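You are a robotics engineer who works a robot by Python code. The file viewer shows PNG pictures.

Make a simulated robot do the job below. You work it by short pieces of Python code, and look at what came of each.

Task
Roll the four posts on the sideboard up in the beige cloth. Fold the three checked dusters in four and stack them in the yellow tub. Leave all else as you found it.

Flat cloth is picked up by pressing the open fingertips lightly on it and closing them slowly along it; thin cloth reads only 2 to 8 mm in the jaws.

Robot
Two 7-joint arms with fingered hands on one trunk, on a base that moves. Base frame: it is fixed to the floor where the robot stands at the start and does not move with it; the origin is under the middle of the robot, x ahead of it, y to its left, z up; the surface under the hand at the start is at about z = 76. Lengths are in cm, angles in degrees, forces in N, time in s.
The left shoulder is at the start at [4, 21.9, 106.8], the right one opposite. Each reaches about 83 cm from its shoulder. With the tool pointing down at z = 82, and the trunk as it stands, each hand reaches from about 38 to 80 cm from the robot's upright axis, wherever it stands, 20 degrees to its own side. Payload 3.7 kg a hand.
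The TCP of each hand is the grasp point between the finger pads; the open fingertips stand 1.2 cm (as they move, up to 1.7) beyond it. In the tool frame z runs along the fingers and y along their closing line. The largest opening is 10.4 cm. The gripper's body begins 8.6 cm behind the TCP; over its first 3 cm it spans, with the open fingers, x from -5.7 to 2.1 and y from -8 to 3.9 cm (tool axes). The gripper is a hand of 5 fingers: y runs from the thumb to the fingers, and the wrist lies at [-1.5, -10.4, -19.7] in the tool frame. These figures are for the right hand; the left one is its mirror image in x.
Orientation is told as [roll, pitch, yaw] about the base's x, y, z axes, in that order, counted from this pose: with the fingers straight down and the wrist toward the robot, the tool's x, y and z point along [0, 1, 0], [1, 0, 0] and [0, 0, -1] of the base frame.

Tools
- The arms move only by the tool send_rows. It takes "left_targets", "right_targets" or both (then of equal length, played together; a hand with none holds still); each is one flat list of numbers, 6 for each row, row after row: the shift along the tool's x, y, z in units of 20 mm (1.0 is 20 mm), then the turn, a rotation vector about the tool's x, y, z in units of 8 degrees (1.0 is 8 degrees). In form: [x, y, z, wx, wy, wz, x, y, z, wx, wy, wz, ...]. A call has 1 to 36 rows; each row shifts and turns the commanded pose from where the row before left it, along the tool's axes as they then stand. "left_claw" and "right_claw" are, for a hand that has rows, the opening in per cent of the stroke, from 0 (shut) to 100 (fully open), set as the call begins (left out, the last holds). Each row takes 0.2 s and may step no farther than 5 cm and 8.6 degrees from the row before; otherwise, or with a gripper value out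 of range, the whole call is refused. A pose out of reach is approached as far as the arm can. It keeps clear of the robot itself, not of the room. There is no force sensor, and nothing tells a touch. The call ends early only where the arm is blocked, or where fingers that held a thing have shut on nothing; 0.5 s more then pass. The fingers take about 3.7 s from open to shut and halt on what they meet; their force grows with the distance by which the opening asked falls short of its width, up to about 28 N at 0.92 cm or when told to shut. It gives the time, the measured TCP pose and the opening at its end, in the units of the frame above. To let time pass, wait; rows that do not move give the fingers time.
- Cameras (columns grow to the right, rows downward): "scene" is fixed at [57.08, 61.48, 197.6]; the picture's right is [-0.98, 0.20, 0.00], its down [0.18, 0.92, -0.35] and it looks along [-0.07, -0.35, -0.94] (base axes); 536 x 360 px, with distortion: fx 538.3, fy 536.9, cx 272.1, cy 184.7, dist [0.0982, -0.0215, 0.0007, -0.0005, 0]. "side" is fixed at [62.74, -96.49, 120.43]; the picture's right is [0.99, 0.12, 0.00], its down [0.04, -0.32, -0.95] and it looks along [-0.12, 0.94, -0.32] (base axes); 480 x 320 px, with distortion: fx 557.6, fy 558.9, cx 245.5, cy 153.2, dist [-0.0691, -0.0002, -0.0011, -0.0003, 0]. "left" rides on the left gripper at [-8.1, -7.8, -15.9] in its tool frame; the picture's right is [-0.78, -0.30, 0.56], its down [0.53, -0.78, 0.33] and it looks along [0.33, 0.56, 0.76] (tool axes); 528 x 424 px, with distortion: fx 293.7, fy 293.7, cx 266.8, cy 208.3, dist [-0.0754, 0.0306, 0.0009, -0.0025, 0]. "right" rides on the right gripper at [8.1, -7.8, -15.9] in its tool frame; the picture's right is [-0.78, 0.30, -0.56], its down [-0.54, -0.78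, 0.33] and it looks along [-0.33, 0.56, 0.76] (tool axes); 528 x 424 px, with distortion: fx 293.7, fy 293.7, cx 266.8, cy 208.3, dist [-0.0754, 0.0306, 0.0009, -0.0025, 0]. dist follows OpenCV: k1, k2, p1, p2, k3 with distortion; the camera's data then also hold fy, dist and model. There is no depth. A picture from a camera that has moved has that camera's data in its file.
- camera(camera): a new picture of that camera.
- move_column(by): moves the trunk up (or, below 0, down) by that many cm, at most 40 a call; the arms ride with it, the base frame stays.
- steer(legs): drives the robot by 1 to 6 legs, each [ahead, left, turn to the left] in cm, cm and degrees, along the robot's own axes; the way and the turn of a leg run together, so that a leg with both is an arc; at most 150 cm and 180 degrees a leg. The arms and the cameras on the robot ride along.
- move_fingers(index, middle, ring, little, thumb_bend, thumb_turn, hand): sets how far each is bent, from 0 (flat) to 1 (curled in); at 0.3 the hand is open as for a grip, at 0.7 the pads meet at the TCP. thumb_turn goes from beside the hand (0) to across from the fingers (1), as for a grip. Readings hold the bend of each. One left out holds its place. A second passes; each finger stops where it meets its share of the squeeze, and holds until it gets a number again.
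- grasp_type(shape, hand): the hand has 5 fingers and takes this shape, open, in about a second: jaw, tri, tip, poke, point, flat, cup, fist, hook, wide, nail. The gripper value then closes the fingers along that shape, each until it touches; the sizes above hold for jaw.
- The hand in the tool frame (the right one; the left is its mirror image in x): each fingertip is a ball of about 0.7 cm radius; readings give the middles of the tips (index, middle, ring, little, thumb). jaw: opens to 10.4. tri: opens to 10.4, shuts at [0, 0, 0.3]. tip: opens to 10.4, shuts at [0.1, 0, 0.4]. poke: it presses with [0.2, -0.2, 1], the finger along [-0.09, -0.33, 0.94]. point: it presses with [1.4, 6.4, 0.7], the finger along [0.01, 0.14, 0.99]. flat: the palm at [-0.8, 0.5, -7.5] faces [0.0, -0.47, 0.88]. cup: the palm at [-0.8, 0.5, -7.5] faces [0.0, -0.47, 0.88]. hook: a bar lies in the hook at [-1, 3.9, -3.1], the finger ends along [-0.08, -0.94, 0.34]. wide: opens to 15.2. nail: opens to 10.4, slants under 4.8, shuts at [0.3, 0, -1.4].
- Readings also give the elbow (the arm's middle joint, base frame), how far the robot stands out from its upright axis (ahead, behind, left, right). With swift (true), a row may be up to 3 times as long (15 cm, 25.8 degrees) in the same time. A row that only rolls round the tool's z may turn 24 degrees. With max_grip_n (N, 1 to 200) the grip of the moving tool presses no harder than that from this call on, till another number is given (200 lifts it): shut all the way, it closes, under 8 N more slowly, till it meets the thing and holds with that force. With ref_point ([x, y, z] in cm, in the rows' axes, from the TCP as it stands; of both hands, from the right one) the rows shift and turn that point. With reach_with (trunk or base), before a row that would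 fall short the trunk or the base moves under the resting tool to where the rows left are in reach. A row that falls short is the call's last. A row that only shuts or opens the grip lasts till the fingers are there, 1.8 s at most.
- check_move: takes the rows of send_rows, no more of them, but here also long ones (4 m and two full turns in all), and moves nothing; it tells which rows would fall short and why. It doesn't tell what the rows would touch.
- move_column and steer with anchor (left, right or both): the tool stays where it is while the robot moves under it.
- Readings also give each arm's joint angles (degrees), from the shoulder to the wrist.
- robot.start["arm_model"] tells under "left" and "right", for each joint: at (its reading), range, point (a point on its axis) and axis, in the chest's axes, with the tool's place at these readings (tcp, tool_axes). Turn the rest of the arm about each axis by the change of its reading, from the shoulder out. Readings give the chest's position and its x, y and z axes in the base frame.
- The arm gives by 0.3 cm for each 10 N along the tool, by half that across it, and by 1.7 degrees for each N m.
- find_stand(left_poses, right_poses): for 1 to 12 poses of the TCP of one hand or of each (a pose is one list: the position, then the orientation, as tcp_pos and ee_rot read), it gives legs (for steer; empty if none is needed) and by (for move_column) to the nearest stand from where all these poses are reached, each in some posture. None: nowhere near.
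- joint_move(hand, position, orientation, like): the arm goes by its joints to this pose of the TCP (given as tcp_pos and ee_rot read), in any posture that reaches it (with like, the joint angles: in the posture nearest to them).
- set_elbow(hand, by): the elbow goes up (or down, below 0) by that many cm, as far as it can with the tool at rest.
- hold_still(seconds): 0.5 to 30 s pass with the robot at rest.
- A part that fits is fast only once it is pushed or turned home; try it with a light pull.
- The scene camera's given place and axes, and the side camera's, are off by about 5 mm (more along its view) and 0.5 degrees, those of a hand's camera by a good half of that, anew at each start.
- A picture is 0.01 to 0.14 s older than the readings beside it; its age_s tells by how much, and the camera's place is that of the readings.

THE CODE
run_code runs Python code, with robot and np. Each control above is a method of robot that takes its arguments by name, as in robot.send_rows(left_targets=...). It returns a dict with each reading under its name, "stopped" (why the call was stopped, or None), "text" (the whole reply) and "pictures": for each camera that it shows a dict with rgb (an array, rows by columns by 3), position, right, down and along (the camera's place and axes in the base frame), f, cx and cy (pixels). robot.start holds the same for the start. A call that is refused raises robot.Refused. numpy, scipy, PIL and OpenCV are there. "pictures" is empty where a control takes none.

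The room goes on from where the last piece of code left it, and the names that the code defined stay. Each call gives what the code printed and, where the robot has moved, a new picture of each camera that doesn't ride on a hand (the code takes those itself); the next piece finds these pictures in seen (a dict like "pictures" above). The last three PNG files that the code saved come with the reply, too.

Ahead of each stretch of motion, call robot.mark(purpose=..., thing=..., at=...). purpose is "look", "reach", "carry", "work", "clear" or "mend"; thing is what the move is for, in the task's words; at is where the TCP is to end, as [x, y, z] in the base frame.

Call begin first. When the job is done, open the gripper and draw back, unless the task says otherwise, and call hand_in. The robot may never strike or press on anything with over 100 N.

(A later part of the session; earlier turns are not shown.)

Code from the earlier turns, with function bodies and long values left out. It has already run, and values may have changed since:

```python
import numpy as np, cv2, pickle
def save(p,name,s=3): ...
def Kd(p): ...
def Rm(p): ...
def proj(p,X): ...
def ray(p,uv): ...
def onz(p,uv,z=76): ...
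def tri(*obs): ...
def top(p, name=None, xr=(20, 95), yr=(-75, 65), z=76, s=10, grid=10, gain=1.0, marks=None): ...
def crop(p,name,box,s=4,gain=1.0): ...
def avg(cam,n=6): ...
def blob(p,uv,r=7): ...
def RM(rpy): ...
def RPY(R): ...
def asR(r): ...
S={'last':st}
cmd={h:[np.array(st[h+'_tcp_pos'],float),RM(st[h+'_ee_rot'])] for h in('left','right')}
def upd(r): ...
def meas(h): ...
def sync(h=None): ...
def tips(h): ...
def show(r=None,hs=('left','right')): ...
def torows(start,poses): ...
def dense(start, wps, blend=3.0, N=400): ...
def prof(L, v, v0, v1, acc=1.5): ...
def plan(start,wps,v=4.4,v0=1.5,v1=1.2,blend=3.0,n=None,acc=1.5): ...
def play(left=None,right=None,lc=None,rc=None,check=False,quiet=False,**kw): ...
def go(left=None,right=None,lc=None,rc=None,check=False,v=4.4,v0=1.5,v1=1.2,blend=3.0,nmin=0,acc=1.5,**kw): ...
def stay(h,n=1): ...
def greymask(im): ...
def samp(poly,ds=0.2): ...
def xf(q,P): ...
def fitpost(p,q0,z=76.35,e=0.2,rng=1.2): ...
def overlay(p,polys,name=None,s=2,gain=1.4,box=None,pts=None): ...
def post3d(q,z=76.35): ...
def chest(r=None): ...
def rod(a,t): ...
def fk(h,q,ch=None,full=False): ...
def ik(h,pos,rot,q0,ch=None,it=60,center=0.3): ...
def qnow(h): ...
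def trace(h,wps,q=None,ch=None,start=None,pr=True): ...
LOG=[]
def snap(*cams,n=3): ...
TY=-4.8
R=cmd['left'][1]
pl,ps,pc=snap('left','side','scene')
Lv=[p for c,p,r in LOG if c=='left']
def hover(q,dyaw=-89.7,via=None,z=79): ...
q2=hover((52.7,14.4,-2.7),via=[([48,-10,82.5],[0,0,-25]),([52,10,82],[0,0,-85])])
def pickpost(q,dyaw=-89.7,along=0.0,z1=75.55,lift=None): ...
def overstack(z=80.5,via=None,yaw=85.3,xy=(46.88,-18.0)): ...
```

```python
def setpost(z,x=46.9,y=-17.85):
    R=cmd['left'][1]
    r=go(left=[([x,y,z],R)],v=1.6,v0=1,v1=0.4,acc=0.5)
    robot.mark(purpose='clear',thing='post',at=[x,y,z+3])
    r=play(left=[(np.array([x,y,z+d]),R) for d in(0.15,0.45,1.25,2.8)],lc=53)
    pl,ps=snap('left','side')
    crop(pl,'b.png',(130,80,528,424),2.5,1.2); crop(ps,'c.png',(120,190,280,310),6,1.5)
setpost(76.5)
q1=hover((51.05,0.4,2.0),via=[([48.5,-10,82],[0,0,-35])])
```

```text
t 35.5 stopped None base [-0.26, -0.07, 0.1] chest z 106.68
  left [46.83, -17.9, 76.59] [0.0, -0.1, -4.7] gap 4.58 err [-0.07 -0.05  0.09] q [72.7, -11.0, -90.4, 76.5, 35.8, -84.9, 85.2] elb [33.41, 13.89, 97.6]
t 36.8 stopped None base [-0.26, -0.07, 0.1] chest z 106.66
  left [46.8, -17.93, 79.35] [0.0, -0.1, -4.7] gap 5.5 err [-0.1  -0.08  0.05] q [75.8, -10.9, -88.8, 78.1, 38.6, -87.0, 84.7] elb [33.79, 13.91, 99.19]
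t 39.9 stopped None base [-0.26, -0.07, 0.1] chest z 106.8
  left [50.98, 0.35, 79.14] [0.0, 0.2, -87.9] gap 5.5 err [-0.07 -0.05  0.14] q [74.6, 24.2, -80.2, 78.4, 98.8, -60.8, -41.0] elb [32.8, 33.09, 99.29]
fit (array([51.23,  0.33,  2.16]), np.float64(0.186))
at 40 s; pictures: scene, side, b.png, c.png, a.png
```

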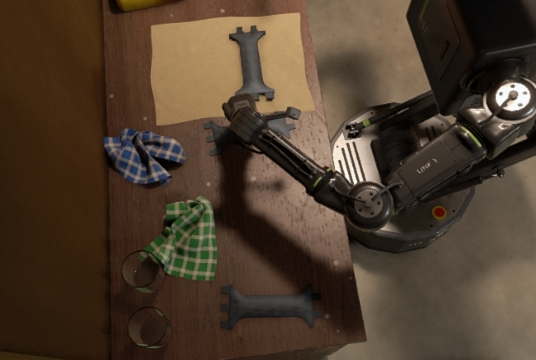

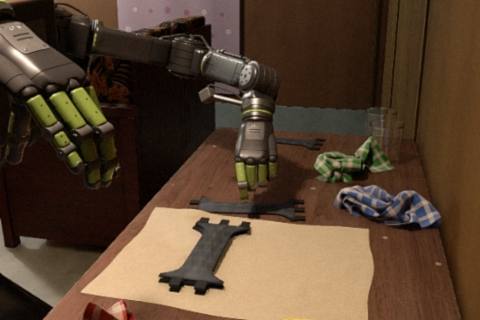

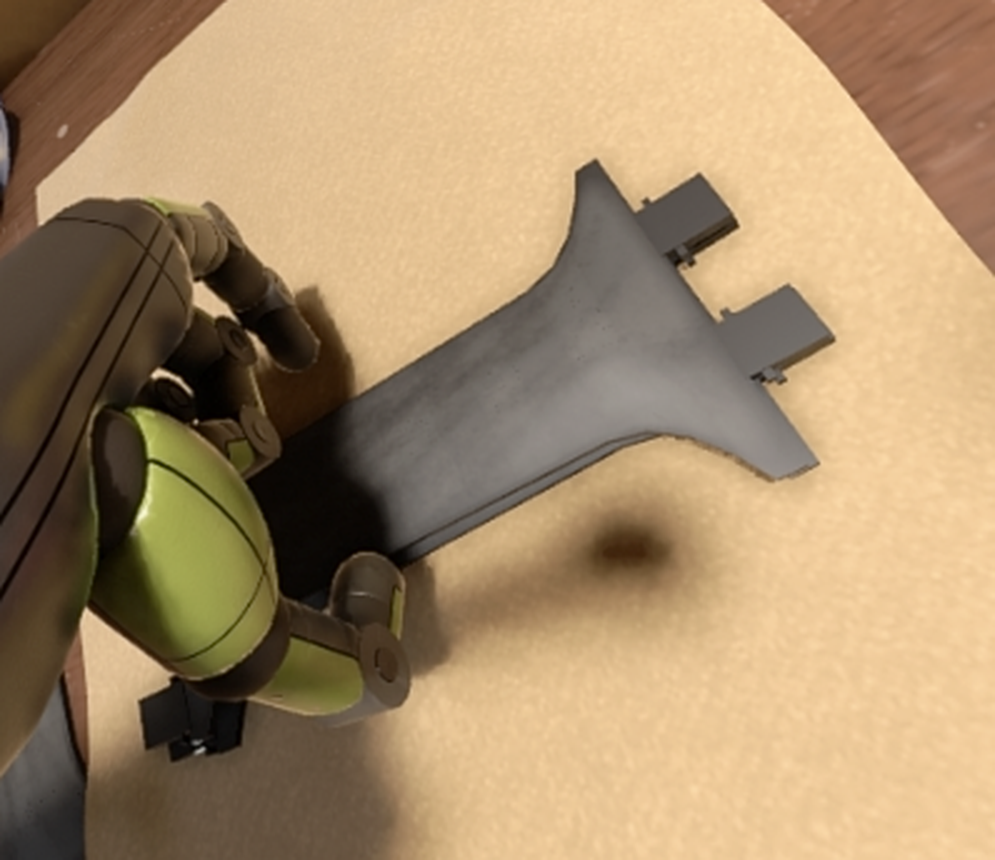

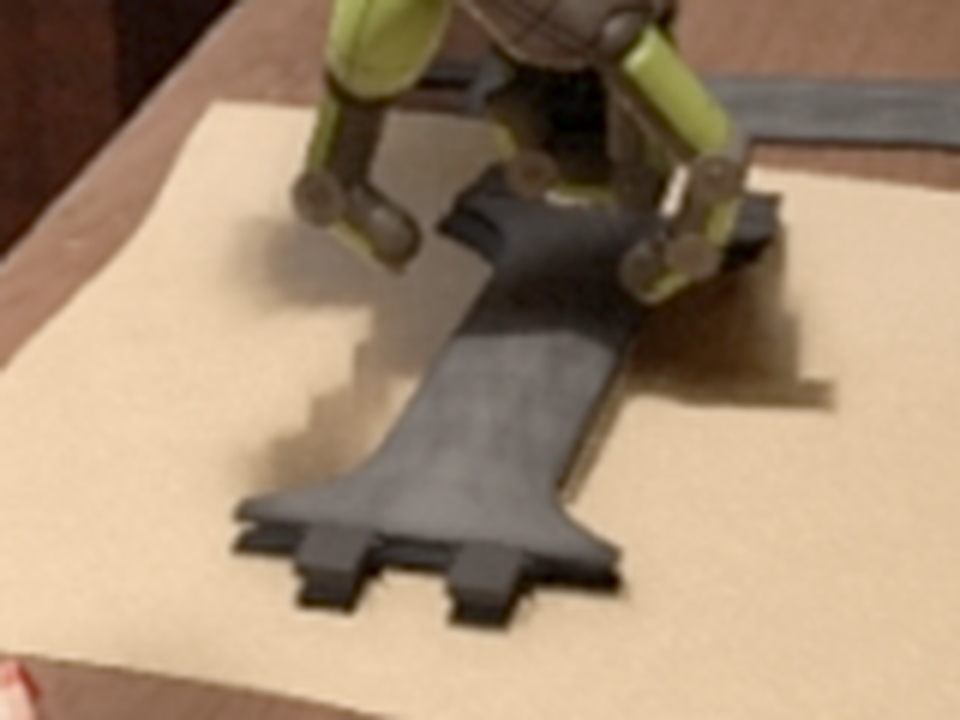

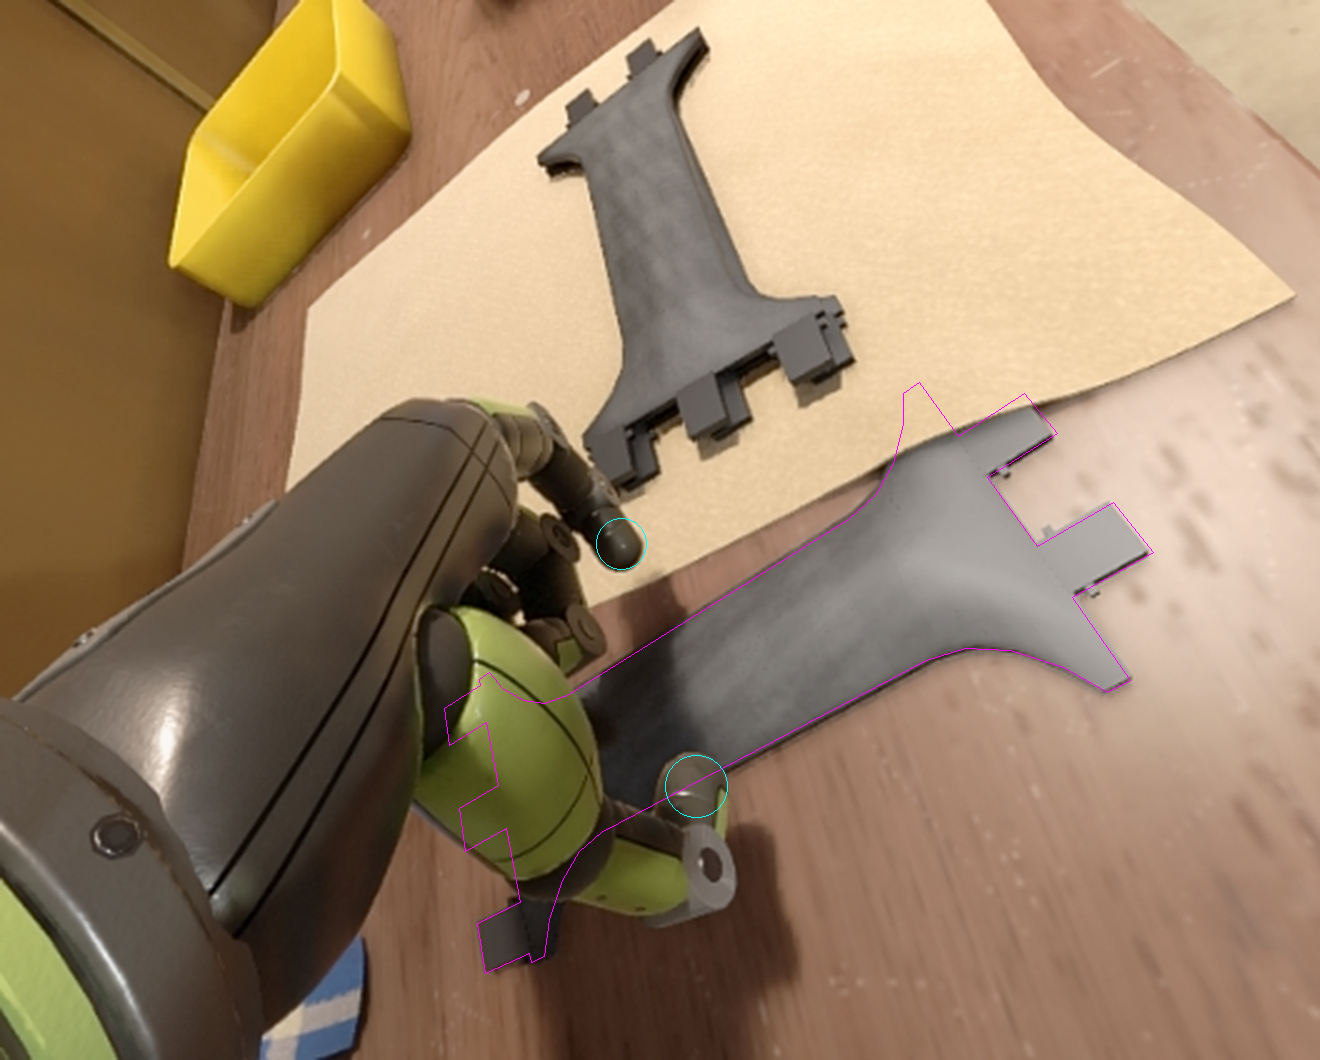

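```python
pl=[p for c,p,r in LOG if c=='left'][-1]; pl2=[p for c,p,r in LOG if c=='left'][-2]; pc,ps=snap('scene','side')
crop(pl,'a.png',(205,0,360,215),6,1.6)
crop(ps,'b.png',(150,205,260,300),12,1.8)
for z in(76.6,77.0,77.4,77.8):
    print(z,fitpost(pl,[46.9,-18,85.3],z=z),fitpost(pl2,[46.9,-18,85.3],z=z),fitpost(pc,[46.5,-18,85.3],z=z))
```

```text
76.6 (array([ 47.4 , -18.93,  83.69]), np.float64(0.17)) (array([ 47.35, -17.99,  84.  ]), np.float64(0.165)) (array([ 46.86, -18.26,  85.35]), np.float64(0.156))
77.0 (array([ 47.24, -18.5 ,  83.63]), np.float64(0.185)) (array([ 47.08, -17.93,  84.84]), np.float64(0.164)) (array([ 46.9 , -18.  ,  85.36]), np.float64(0.153))
77.4 (array([ 47.04, -17.76,  85.86]), np.float64(0.158)) (array([ 46.75, -17.9 ,  85.35]), np.float64(0.174)) (array([ 46.94, -17.75,  85.42]), np.float64(0.149))
77.8 (array([ 46.88, -17.68,  83.78]), np.float64(0.143)) (array([ 46.59, -17.94,  85.42]), np.float64(0.169)) (array([ 46.98, -17.5 ,  85.5 ]), np.float64(0.146))
at 40 s; pictures: a.png, b.png
```

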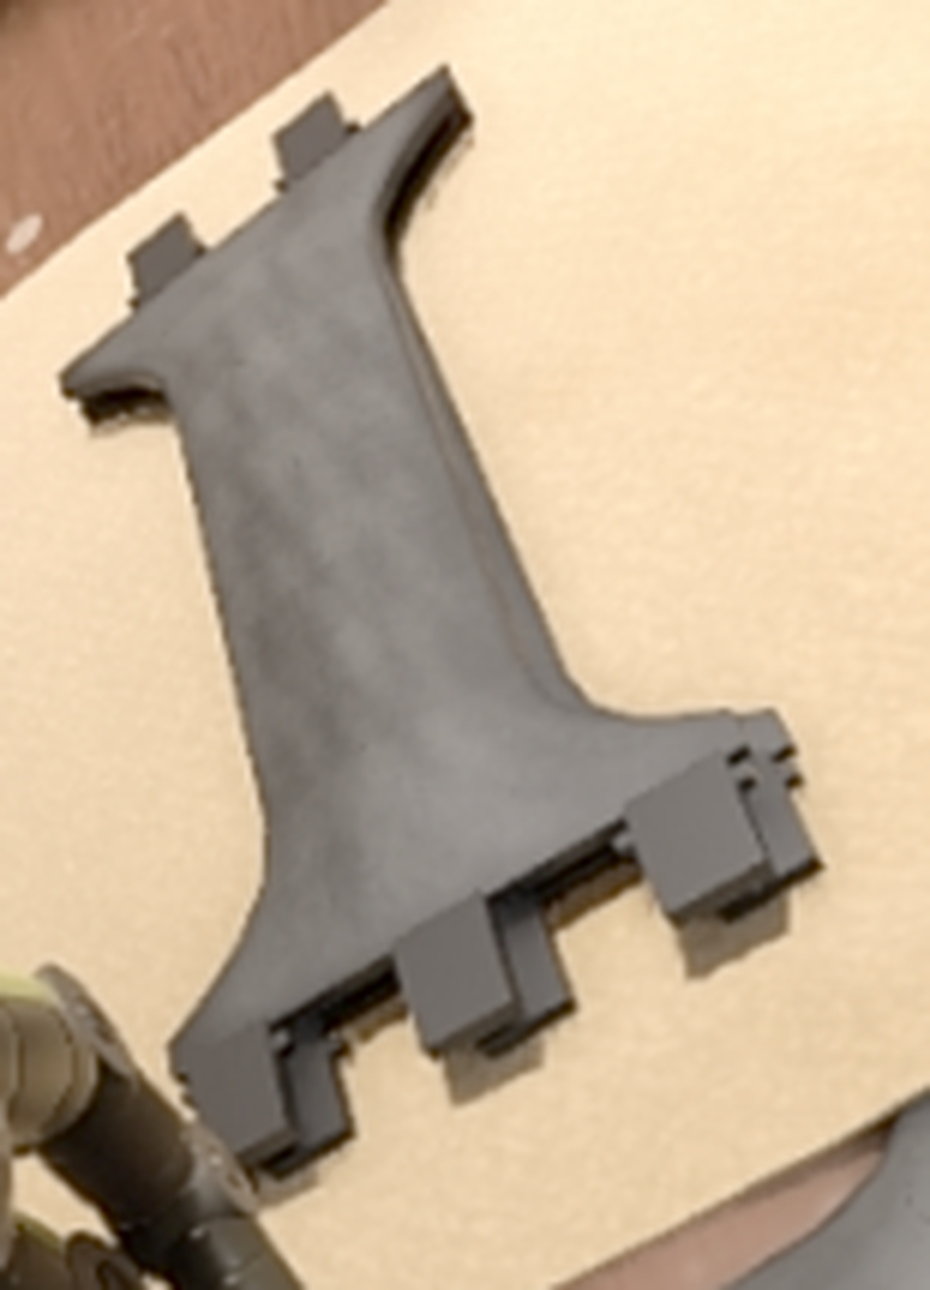

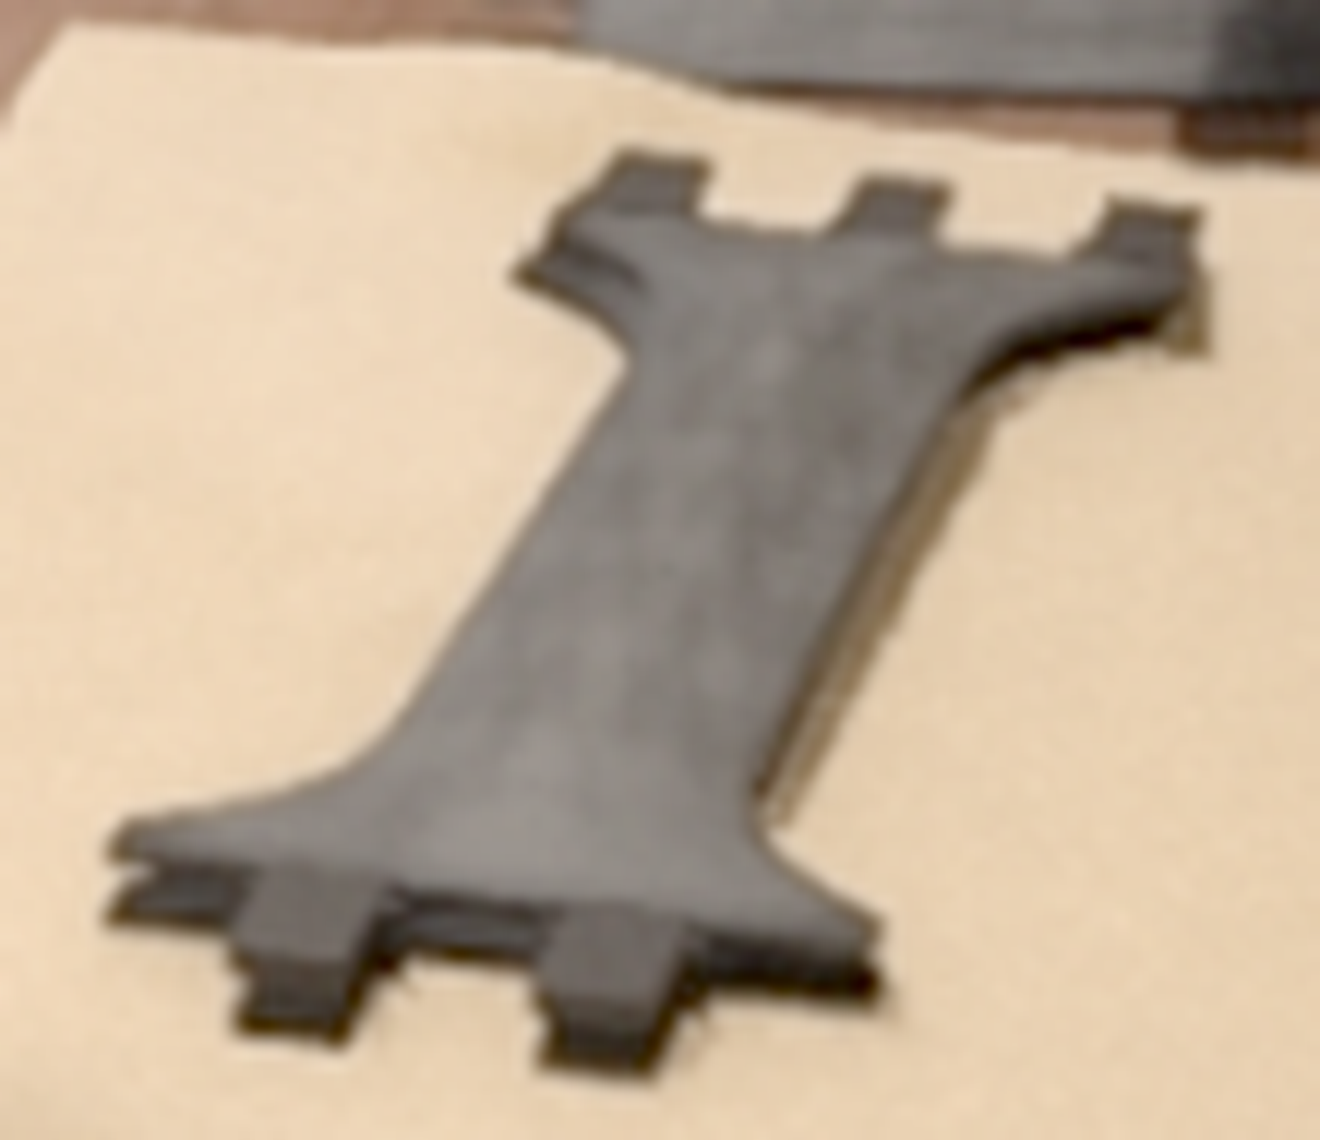

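```python
ok=pickpost(q1,lift=[np.array(d) for d in([0,0.3,0.5],[0,1.2,0.9],[0,2.3,1.4],[0,3.1,2.2],[0,3.4,3.2],[0,3.4,4.4])])
if ok: overstack(z=81.5,via=[([49.5,-4,82.5],[0,0,-55])])
```

```text
t 41.1 stopped None base [-0.26, -0.07, 0.1] chest z 106.8
  left [51.27, 0.29, 76.11] [0.2, -0.1, -87.8] gap 5.45 err [-0.03 -0.17  0.56] q [71.4, 23.1, -80.3, 75.5, 97.7, -58.8, -44.1] elb [32.49, 32.62, 97.61]
preload 0.4199999999999875 [-0.02, 3.43, -0.89] [0.04, -3.46, -1.04]
t 42.4 stopped None base [-0.26, -0.07, 0.1] chest z 106.82
  left [51.3, 0.32, 75.68] [0.1, 0.2, -87.8] gap 4.58 err [ 0.   -0.14  0.23] q [71.1, 23.0, -80.5, 75.1, 97.5, -58.7, -44.3] elb [32.49, 32.51, 97.51]
in hand (array([-0.16870964,  0.22368706]), np.float64(90.35)) z 75.68
t 44.1 stopped None base [-0.26, -0.07, 0.1] chest z 106.69
  left [51.27, 3.75, 80.0] [0.1, 0.3, -87.8] gap 4.61 err [-0.03 -0.11  0.15] q [75.1, 28.7, -79.1, 80.0, 100.9, -62.8, -43.7] elb [31.91, 35.4, 99.71]
t 48.2 stopped None base [-0.26, -0.07, 0.1] chest z 106.68
  left [46.73, -17.81, 81.58] [0.0, -0.3, -5.2] gap 4.61 err [ 0.02 -0.1   0.08] q [79.3, -10.4, -88.6, 79.9, 41.9, -87.8, 85.1] elb [34.29, 14.19, 101.09]
at 48 s; pictures: scene, side, a.png, b.png
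```

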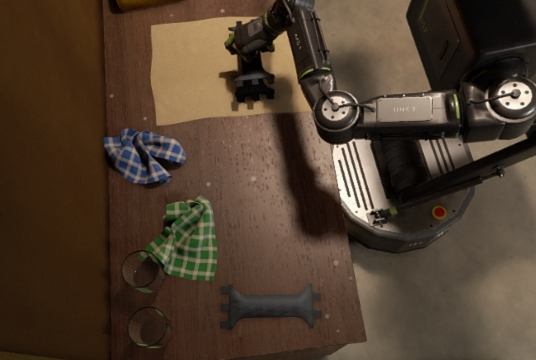

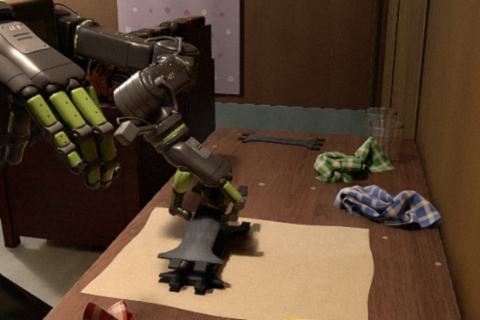

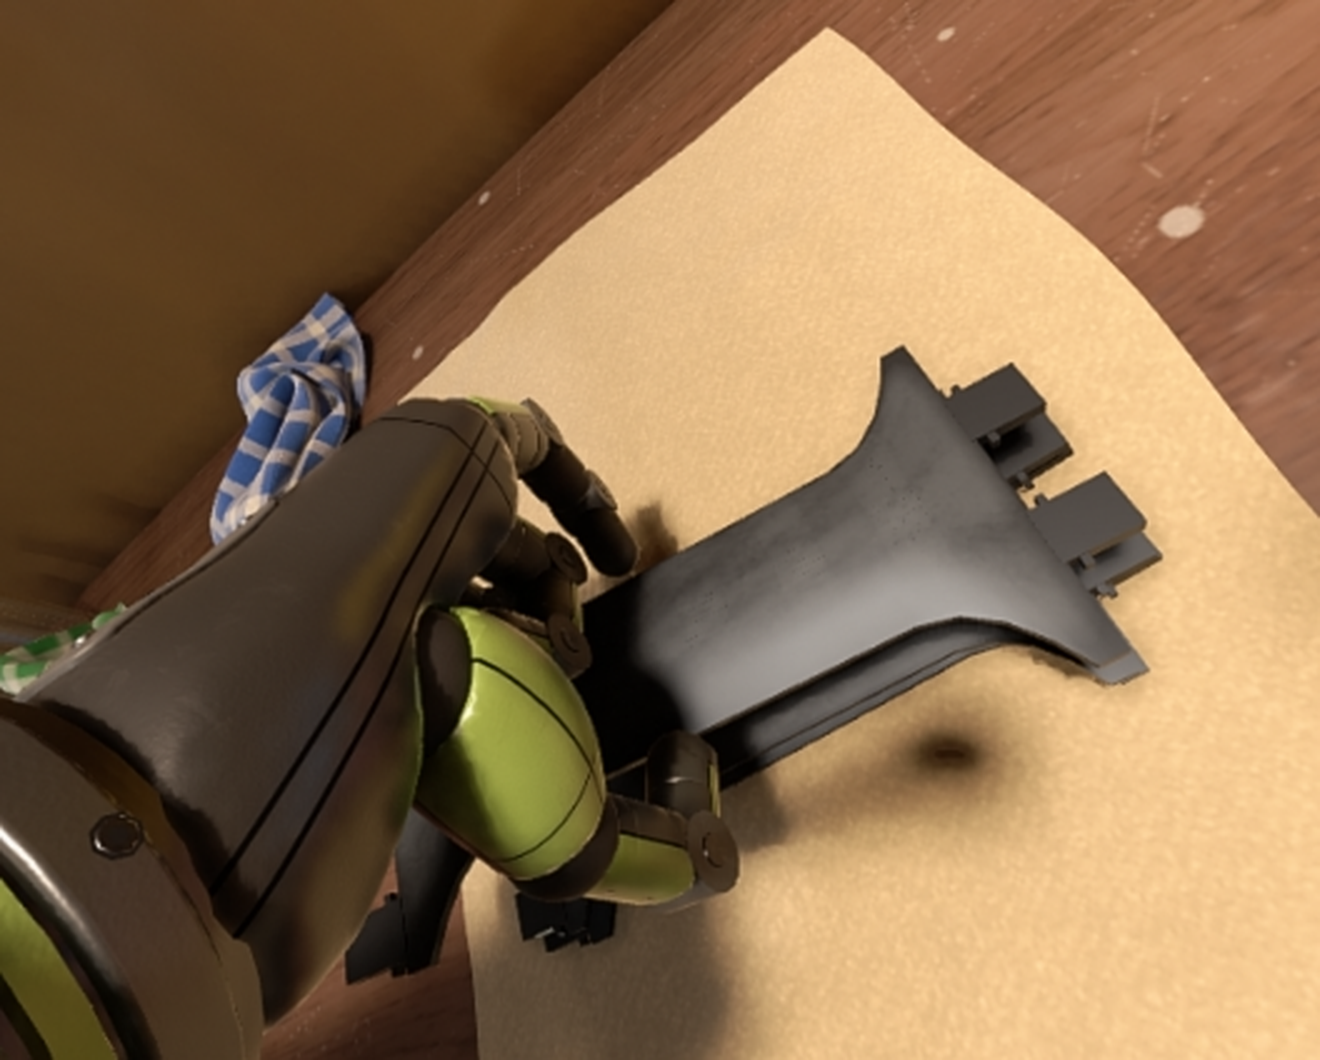

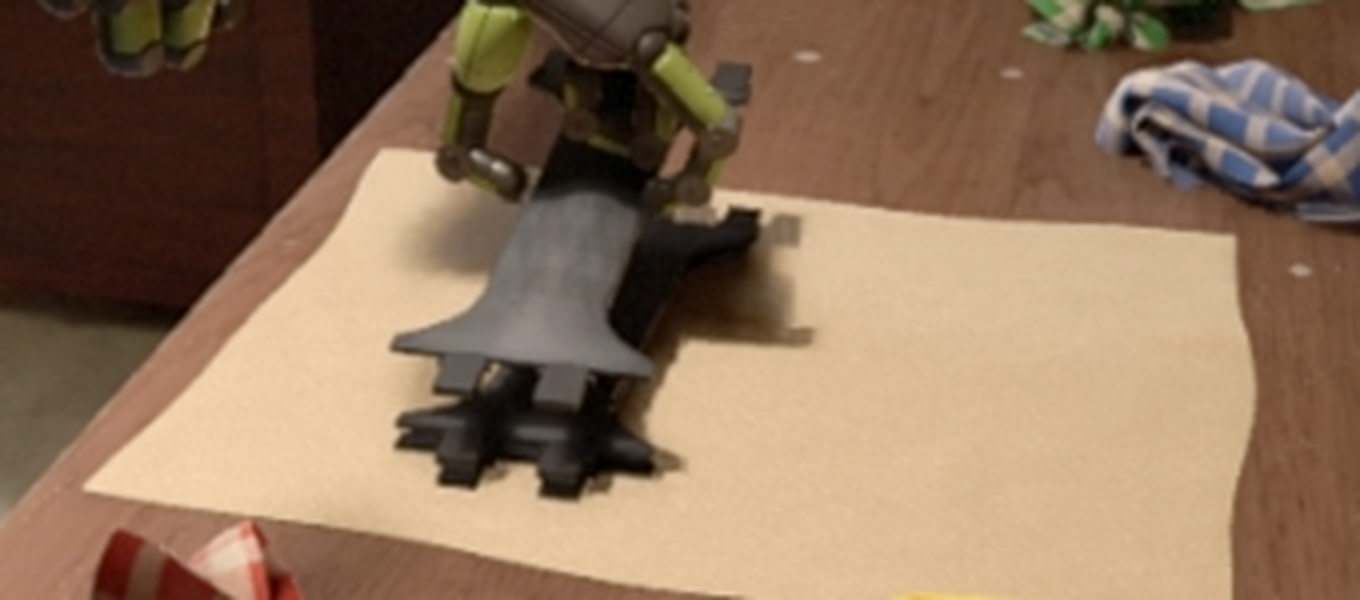

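```python
setpost(77.15,x=46.8,y=-17.75)
w=[([49,-8,84],[0,0,0]),([54,35,83],[0,0,65]),([55,45,79],[0,0,79.4]),([55,45,75.5],[0,0,79.4])]
trace('left',w); go(left=w,check=True)
```

```text
t 49.5 stopped None base [-0.26, -0.07, 0.1] chest z 106.66
  left [46.73, -17.86, 77.35] [0.1, -0.2, -5.2] gap 4.58 err [-0.07 -0.11  0.2 ] q [75.9, -10.8, -92.6, 77.4, 39.3, -83.8, 86.8] elb [33.81, 14.01, 99.1]
t 50.8 stopped None base [-0.26, -0.07, 0.1] chest z 106.66
  left [46.81, -17.87, 80.04] [0.1, -0.1, -5.2] gap 5.52 err [ 0.01 -0.12  0.09] q [78.1, -10.7, -89.9, 78.7, 41.0, -86.4, 85.5] elb [34.12, 14.11, 100.3]
left [49 -8 84] [0. 0. 0.] q [ 89.   6. -95.  94.  52. -85.  92.] err 0.0 elb [ 36.  23. 106.] wr [ 39.  -7. 104.]
left [54 35 83] [ 0.  0. 65.] q [ 89.  50. -97.  93.  54. -95. 109.] err 0.0 elb [ 26.  45. 106.] wr [ 48.  26. 103.]
left [55 45 79] [ 0.  0. 79.] q [ 80.  52. -90.  77.  50. -92. 107.] err 0.0 elb [ 25.  45. 103.] wr [52. 35. 99.]
left [55.  45.  75.5] [ 0.  0. 79.] q [ 73.  51. -85.  75.  46. -89. 107.] err 0.0 elb [ 25.  45. 101.] wr [52. 35. 95.]
every row is in reach
left fingertips at the last pose, as now bent (base frame): [[55.6, 48.2, 76.6], [54.0, 44.8, 80.5], [52.4, 44.6, 81.5], [51.2, 44.9, 82.1], [54.3, 41.5, 76.6]]
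at 51 s; pictures: scene, side, b.png, c.png
```

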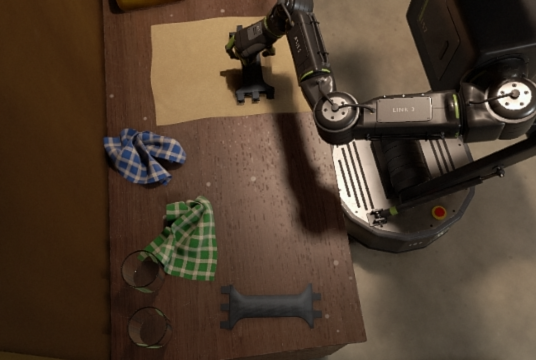

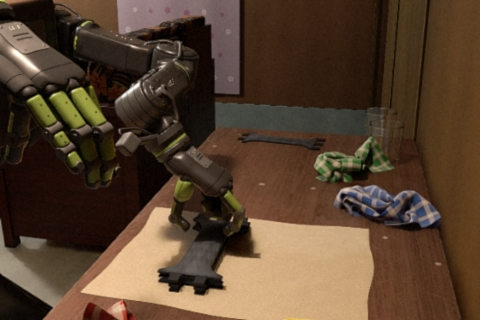

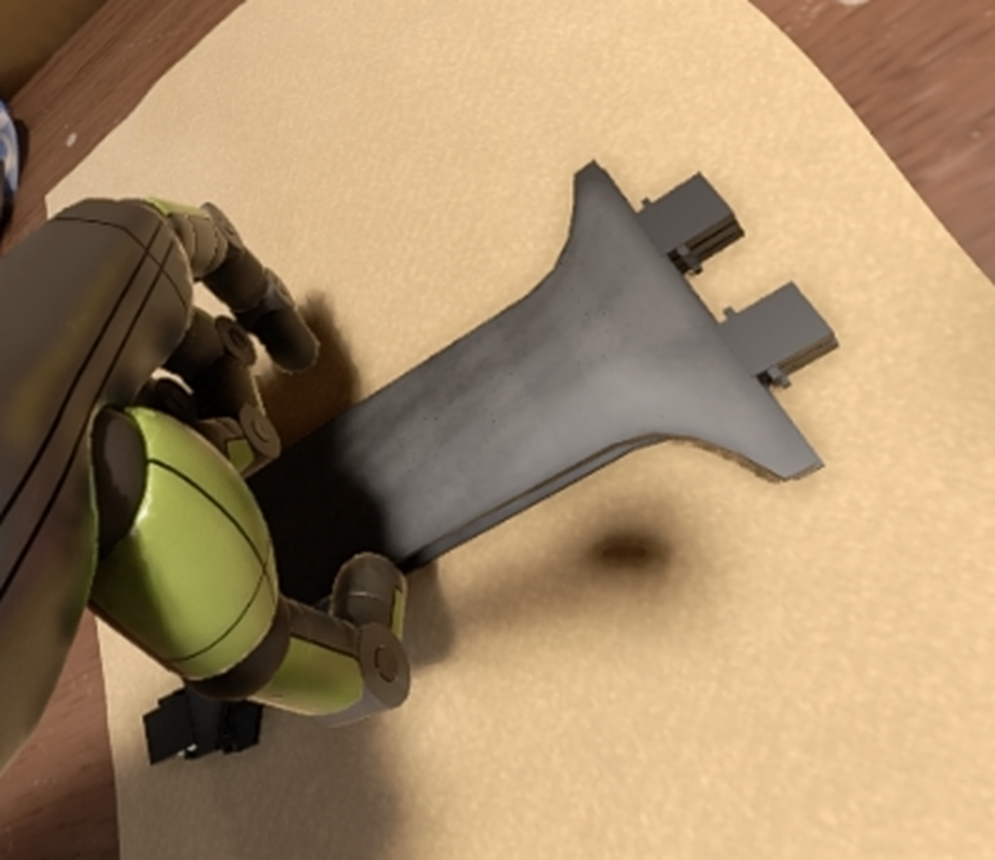

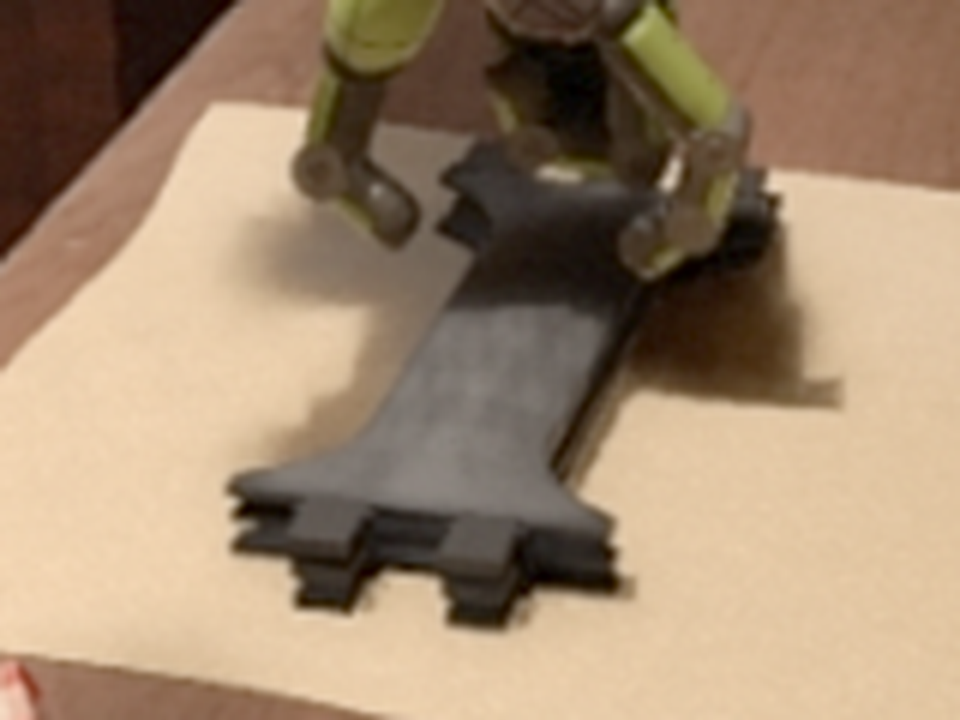

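```python
q4=hover((54.8,44.8,-10.8),dyaw=90.2,via=[([48,-10,84],[0,0,2]),([53.5,35,83],[0,0,68])])
PL4=LOG[-1][1]
```

```text
t 54.9 stopped None base [-0.26, -0.07, 0.1] chest z 106.73
  left [54.74, 44.76, 79.2] [0.0, 0.0, 79.4] gap 5.52 err [-0.06 -0.04  0.2 ] q [73.5, 52.4, -78.8, 79.1, 44.9, -96.1, 104.7] elb [24.1, 45.91, 101.3]
fit (array([ 54.16,  44.48, -11.04]), np.float64(0.329))
at 55 s; pictures: scene, side, a.png
```

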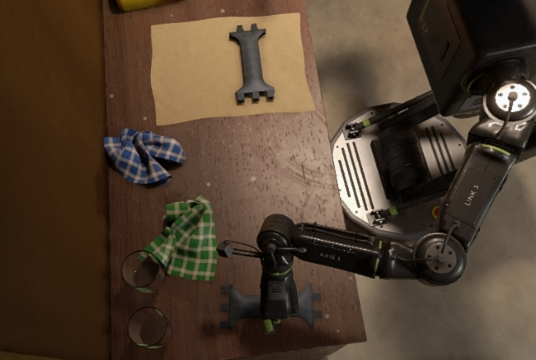

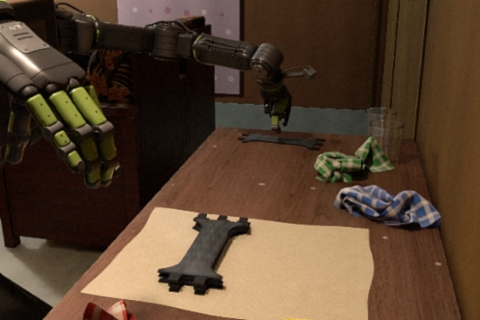

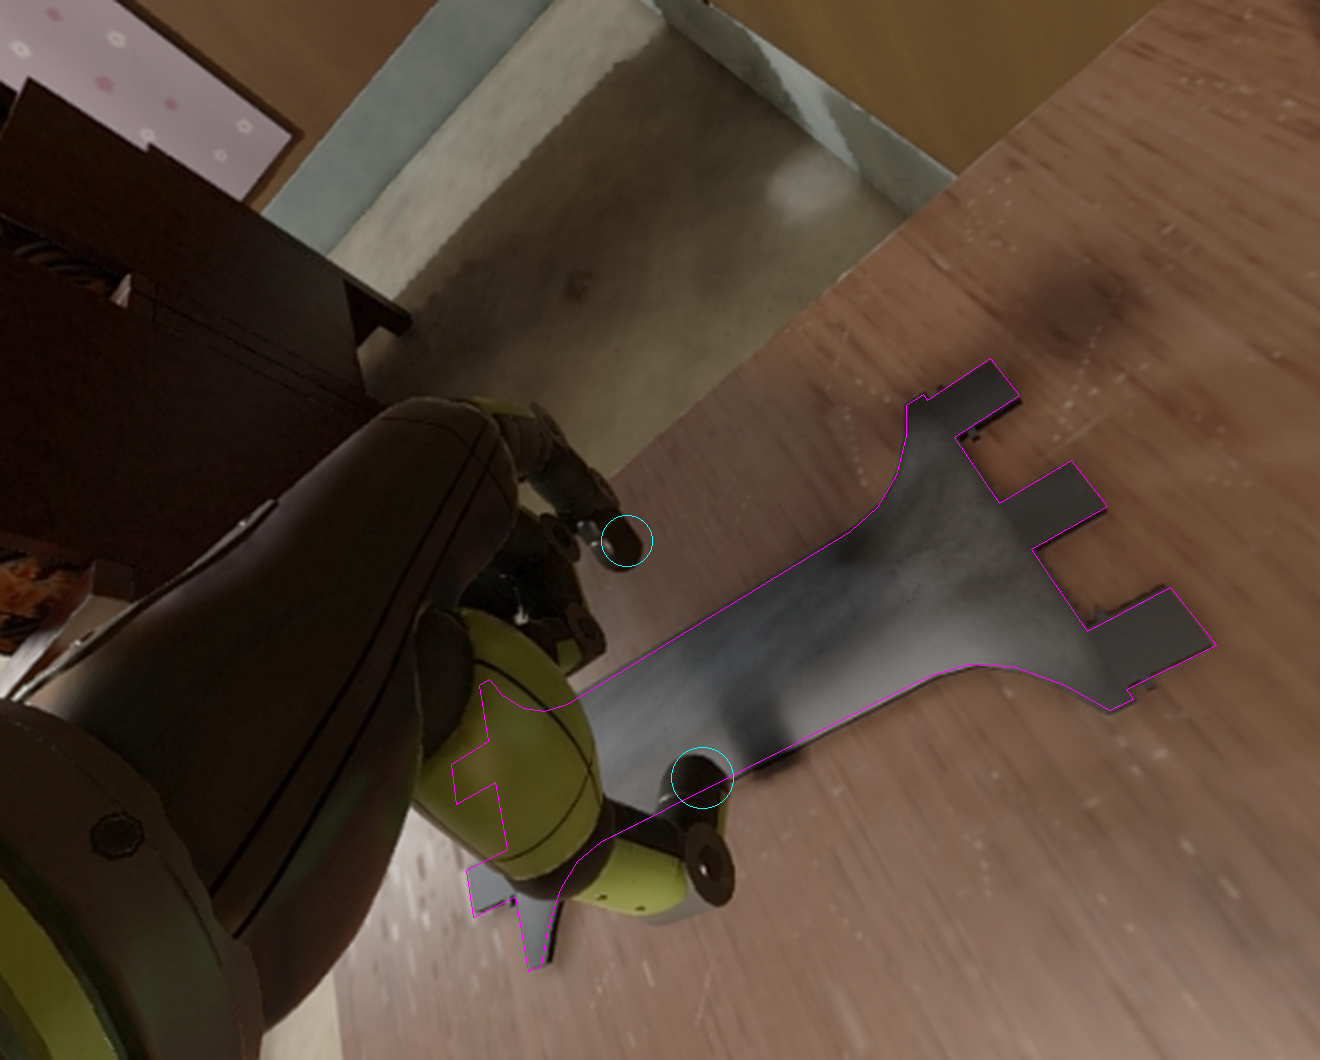

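```python
ok=pickpost(q4,dyaw=90.2)
if ok: overstack(z=82.3,via=[([53,34,83],[0,0,66]),([48,-8,84],[0,0,3])])
```

```text
t 56.3 stopped None base [-0.26, -0.07, 0.1] chest z 106.71
  left [54.15, 44.39, 76.12] [-0.3, -0.1, 79.4] gap 5.47 err [-0.05 -0.05  0.57] q [71.5, 52.3, -81.5, 79.4, 44.6, -92.8, 108.1] elb [23.99, 45.79, 100.39]
preload 0.36999999999999034 [-0.02, 3.49, -0.89] [0.11, -3.61, -0.96]
t 57.2 stopped None base [-0.26, -0.07, 0.1] chest z 106.7
  left [54.13, 44.37, 75.77] [-0.2, -0.1, 79.3] gap 4.92 err [-0.07 -0.07  0.37] q [71.2, 52.2, -81.7, 79.3, 44.5, -92.6, 108.3] elb [24.0, 45.82, 100.31]
in hand (array([-0.06561145,  0.0836361 ]), np.float64(-90.52)) z 75.77
t 58.7 stopped None base [-0.26, -0.07, 0.1] chest z 106.68
  left [54.2, 44.4, 79.38] [-0.1, 0.0, 79.3] gap 4.49 err [-0.   -0.04  0.18] q [74.2, 53.3, -79.8, 81.3, 45.6, -96.7, 105.9] elb [23.9, 46.2, 101.5]
t 63.7 stopped None base [-0.26, -0.07, 0.1] chest z 106.66
  left [46.83, -17.94, 82.41] [0.0, -0.1, -4.1] gap 4.49 err [-0.01 -0.11  0.11] q [80.1, -11.0, -87.8, 79.2, 42.6, -89.0, 85.4] elb [34.3, 13.91, 101.51]
at 64 s; pictures: scene, side, a.png, b.png
```

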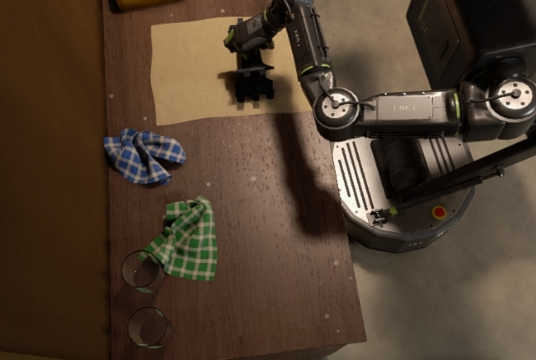

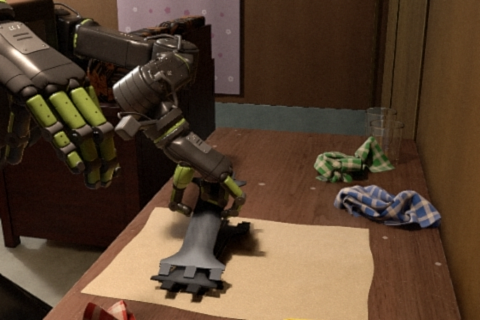

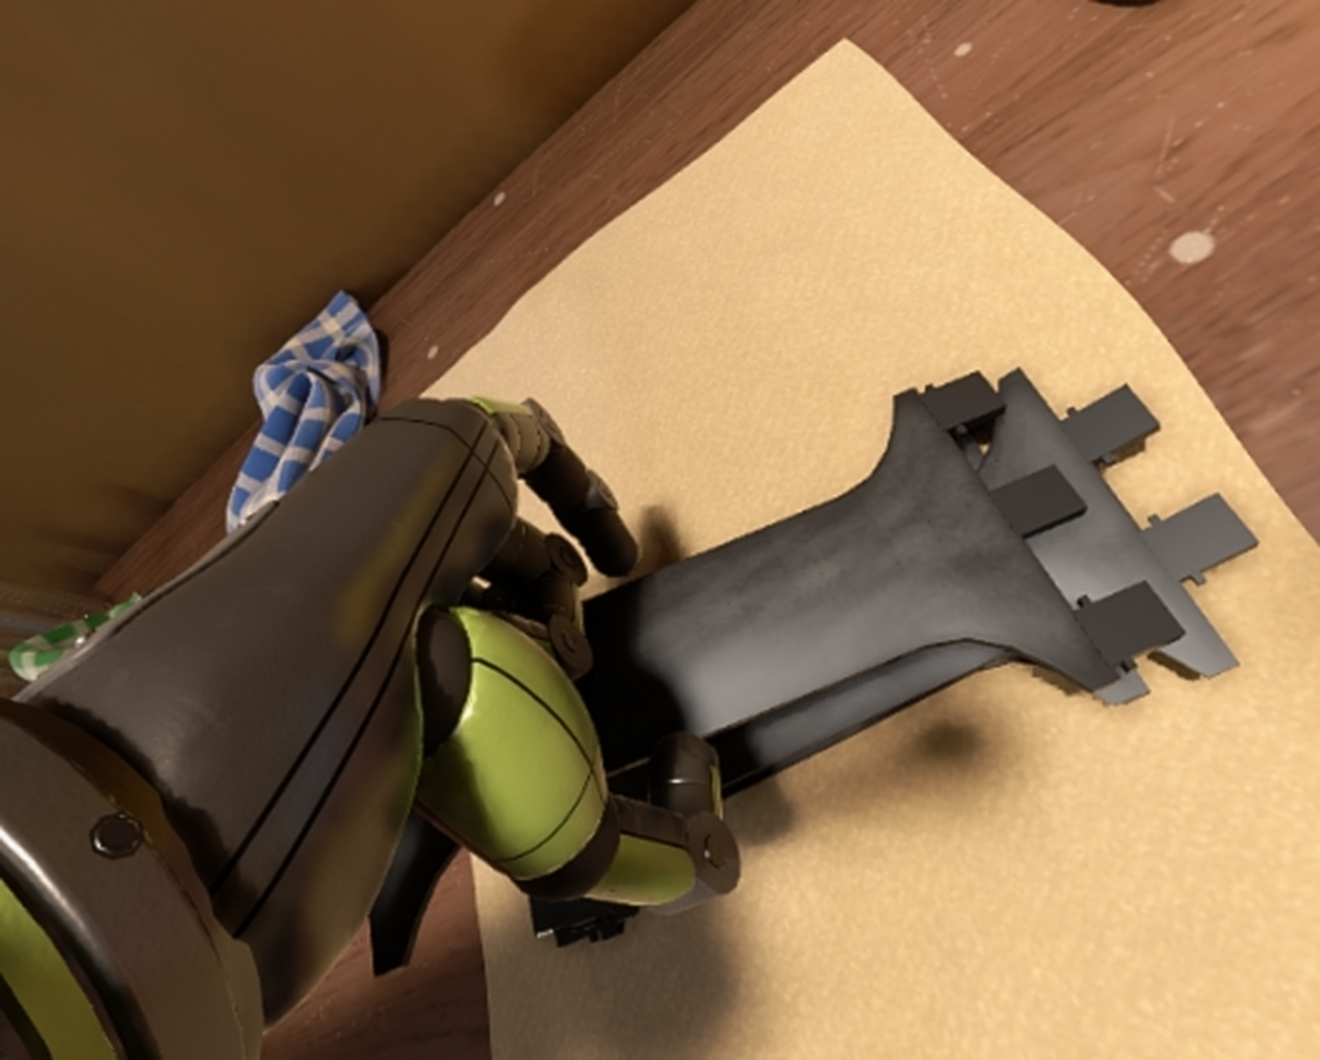

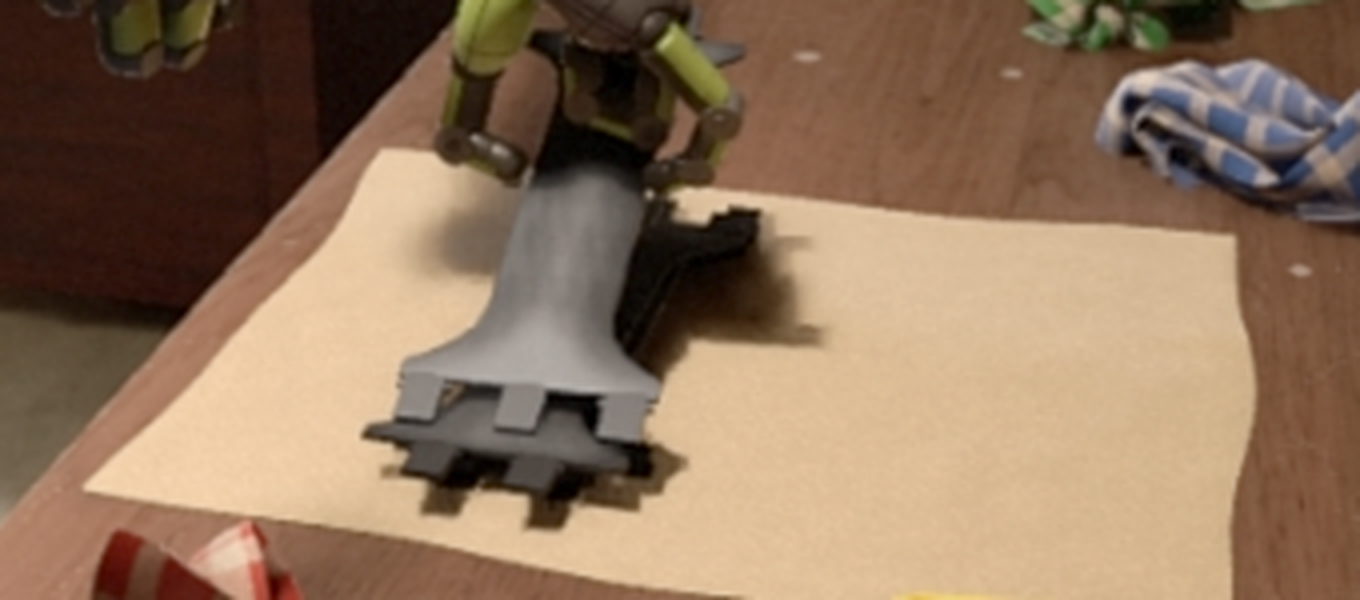

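```python
pl,ps,pc=snap('left','side','scene')
crop(ps,'a.png',(135,160,275,310),9,1.7)
# corners of the displaced post and of the held post, left camera (2.5x coordinates)
def u25(a): return (np.array(a)+.5)/2.5-.5
def us(a,box,s): return (np.array(a,float)+.5)/s-.5+np.array(box[:2])
for nm,a in dict(far_corner=(1019,369),near_corner=(1238,663),tab_far=(1142,405),tab_near=(1238,517)).items(): print(nm,onz(pl,u25(a),78.0).round(2))
print('3rd near corner',tri((pl,u25((1238,663))),(ps,us((363,432),(60,170),4))))
print('held near tab',tri((pl,u25((1165,608))),(ps,us((415,418),(60,170),4))))
print('held far tab',tri((pl,u25((992,388))),(ps,us((620,440),(60,170),4))))
top(pc,'b.png',xr=(28,78),yr=(-40,5),s=20,z=77.5,grid=5,gain=1.6)
```

```text
far_corner [ 50.27 -29.76  78.  ]
near_corner [ 40.68 -28.7   78.  ]
tab_far [ 47.14 -31.32  78.  ]
tab_near [ 43.39 -30.93  78.  ]
3rd near corner (array([ 40.57, -28.8 ,  77.71]), [0.16, 0.16])
held near tab (array([ 42.36, -28.34,  78.16]), [0.12, 0.12])
held far tab (array([ 49.98, -28.86,  78.25]), [0.16, 0.16])
at 64 s; pictures: a.png, b.png
```

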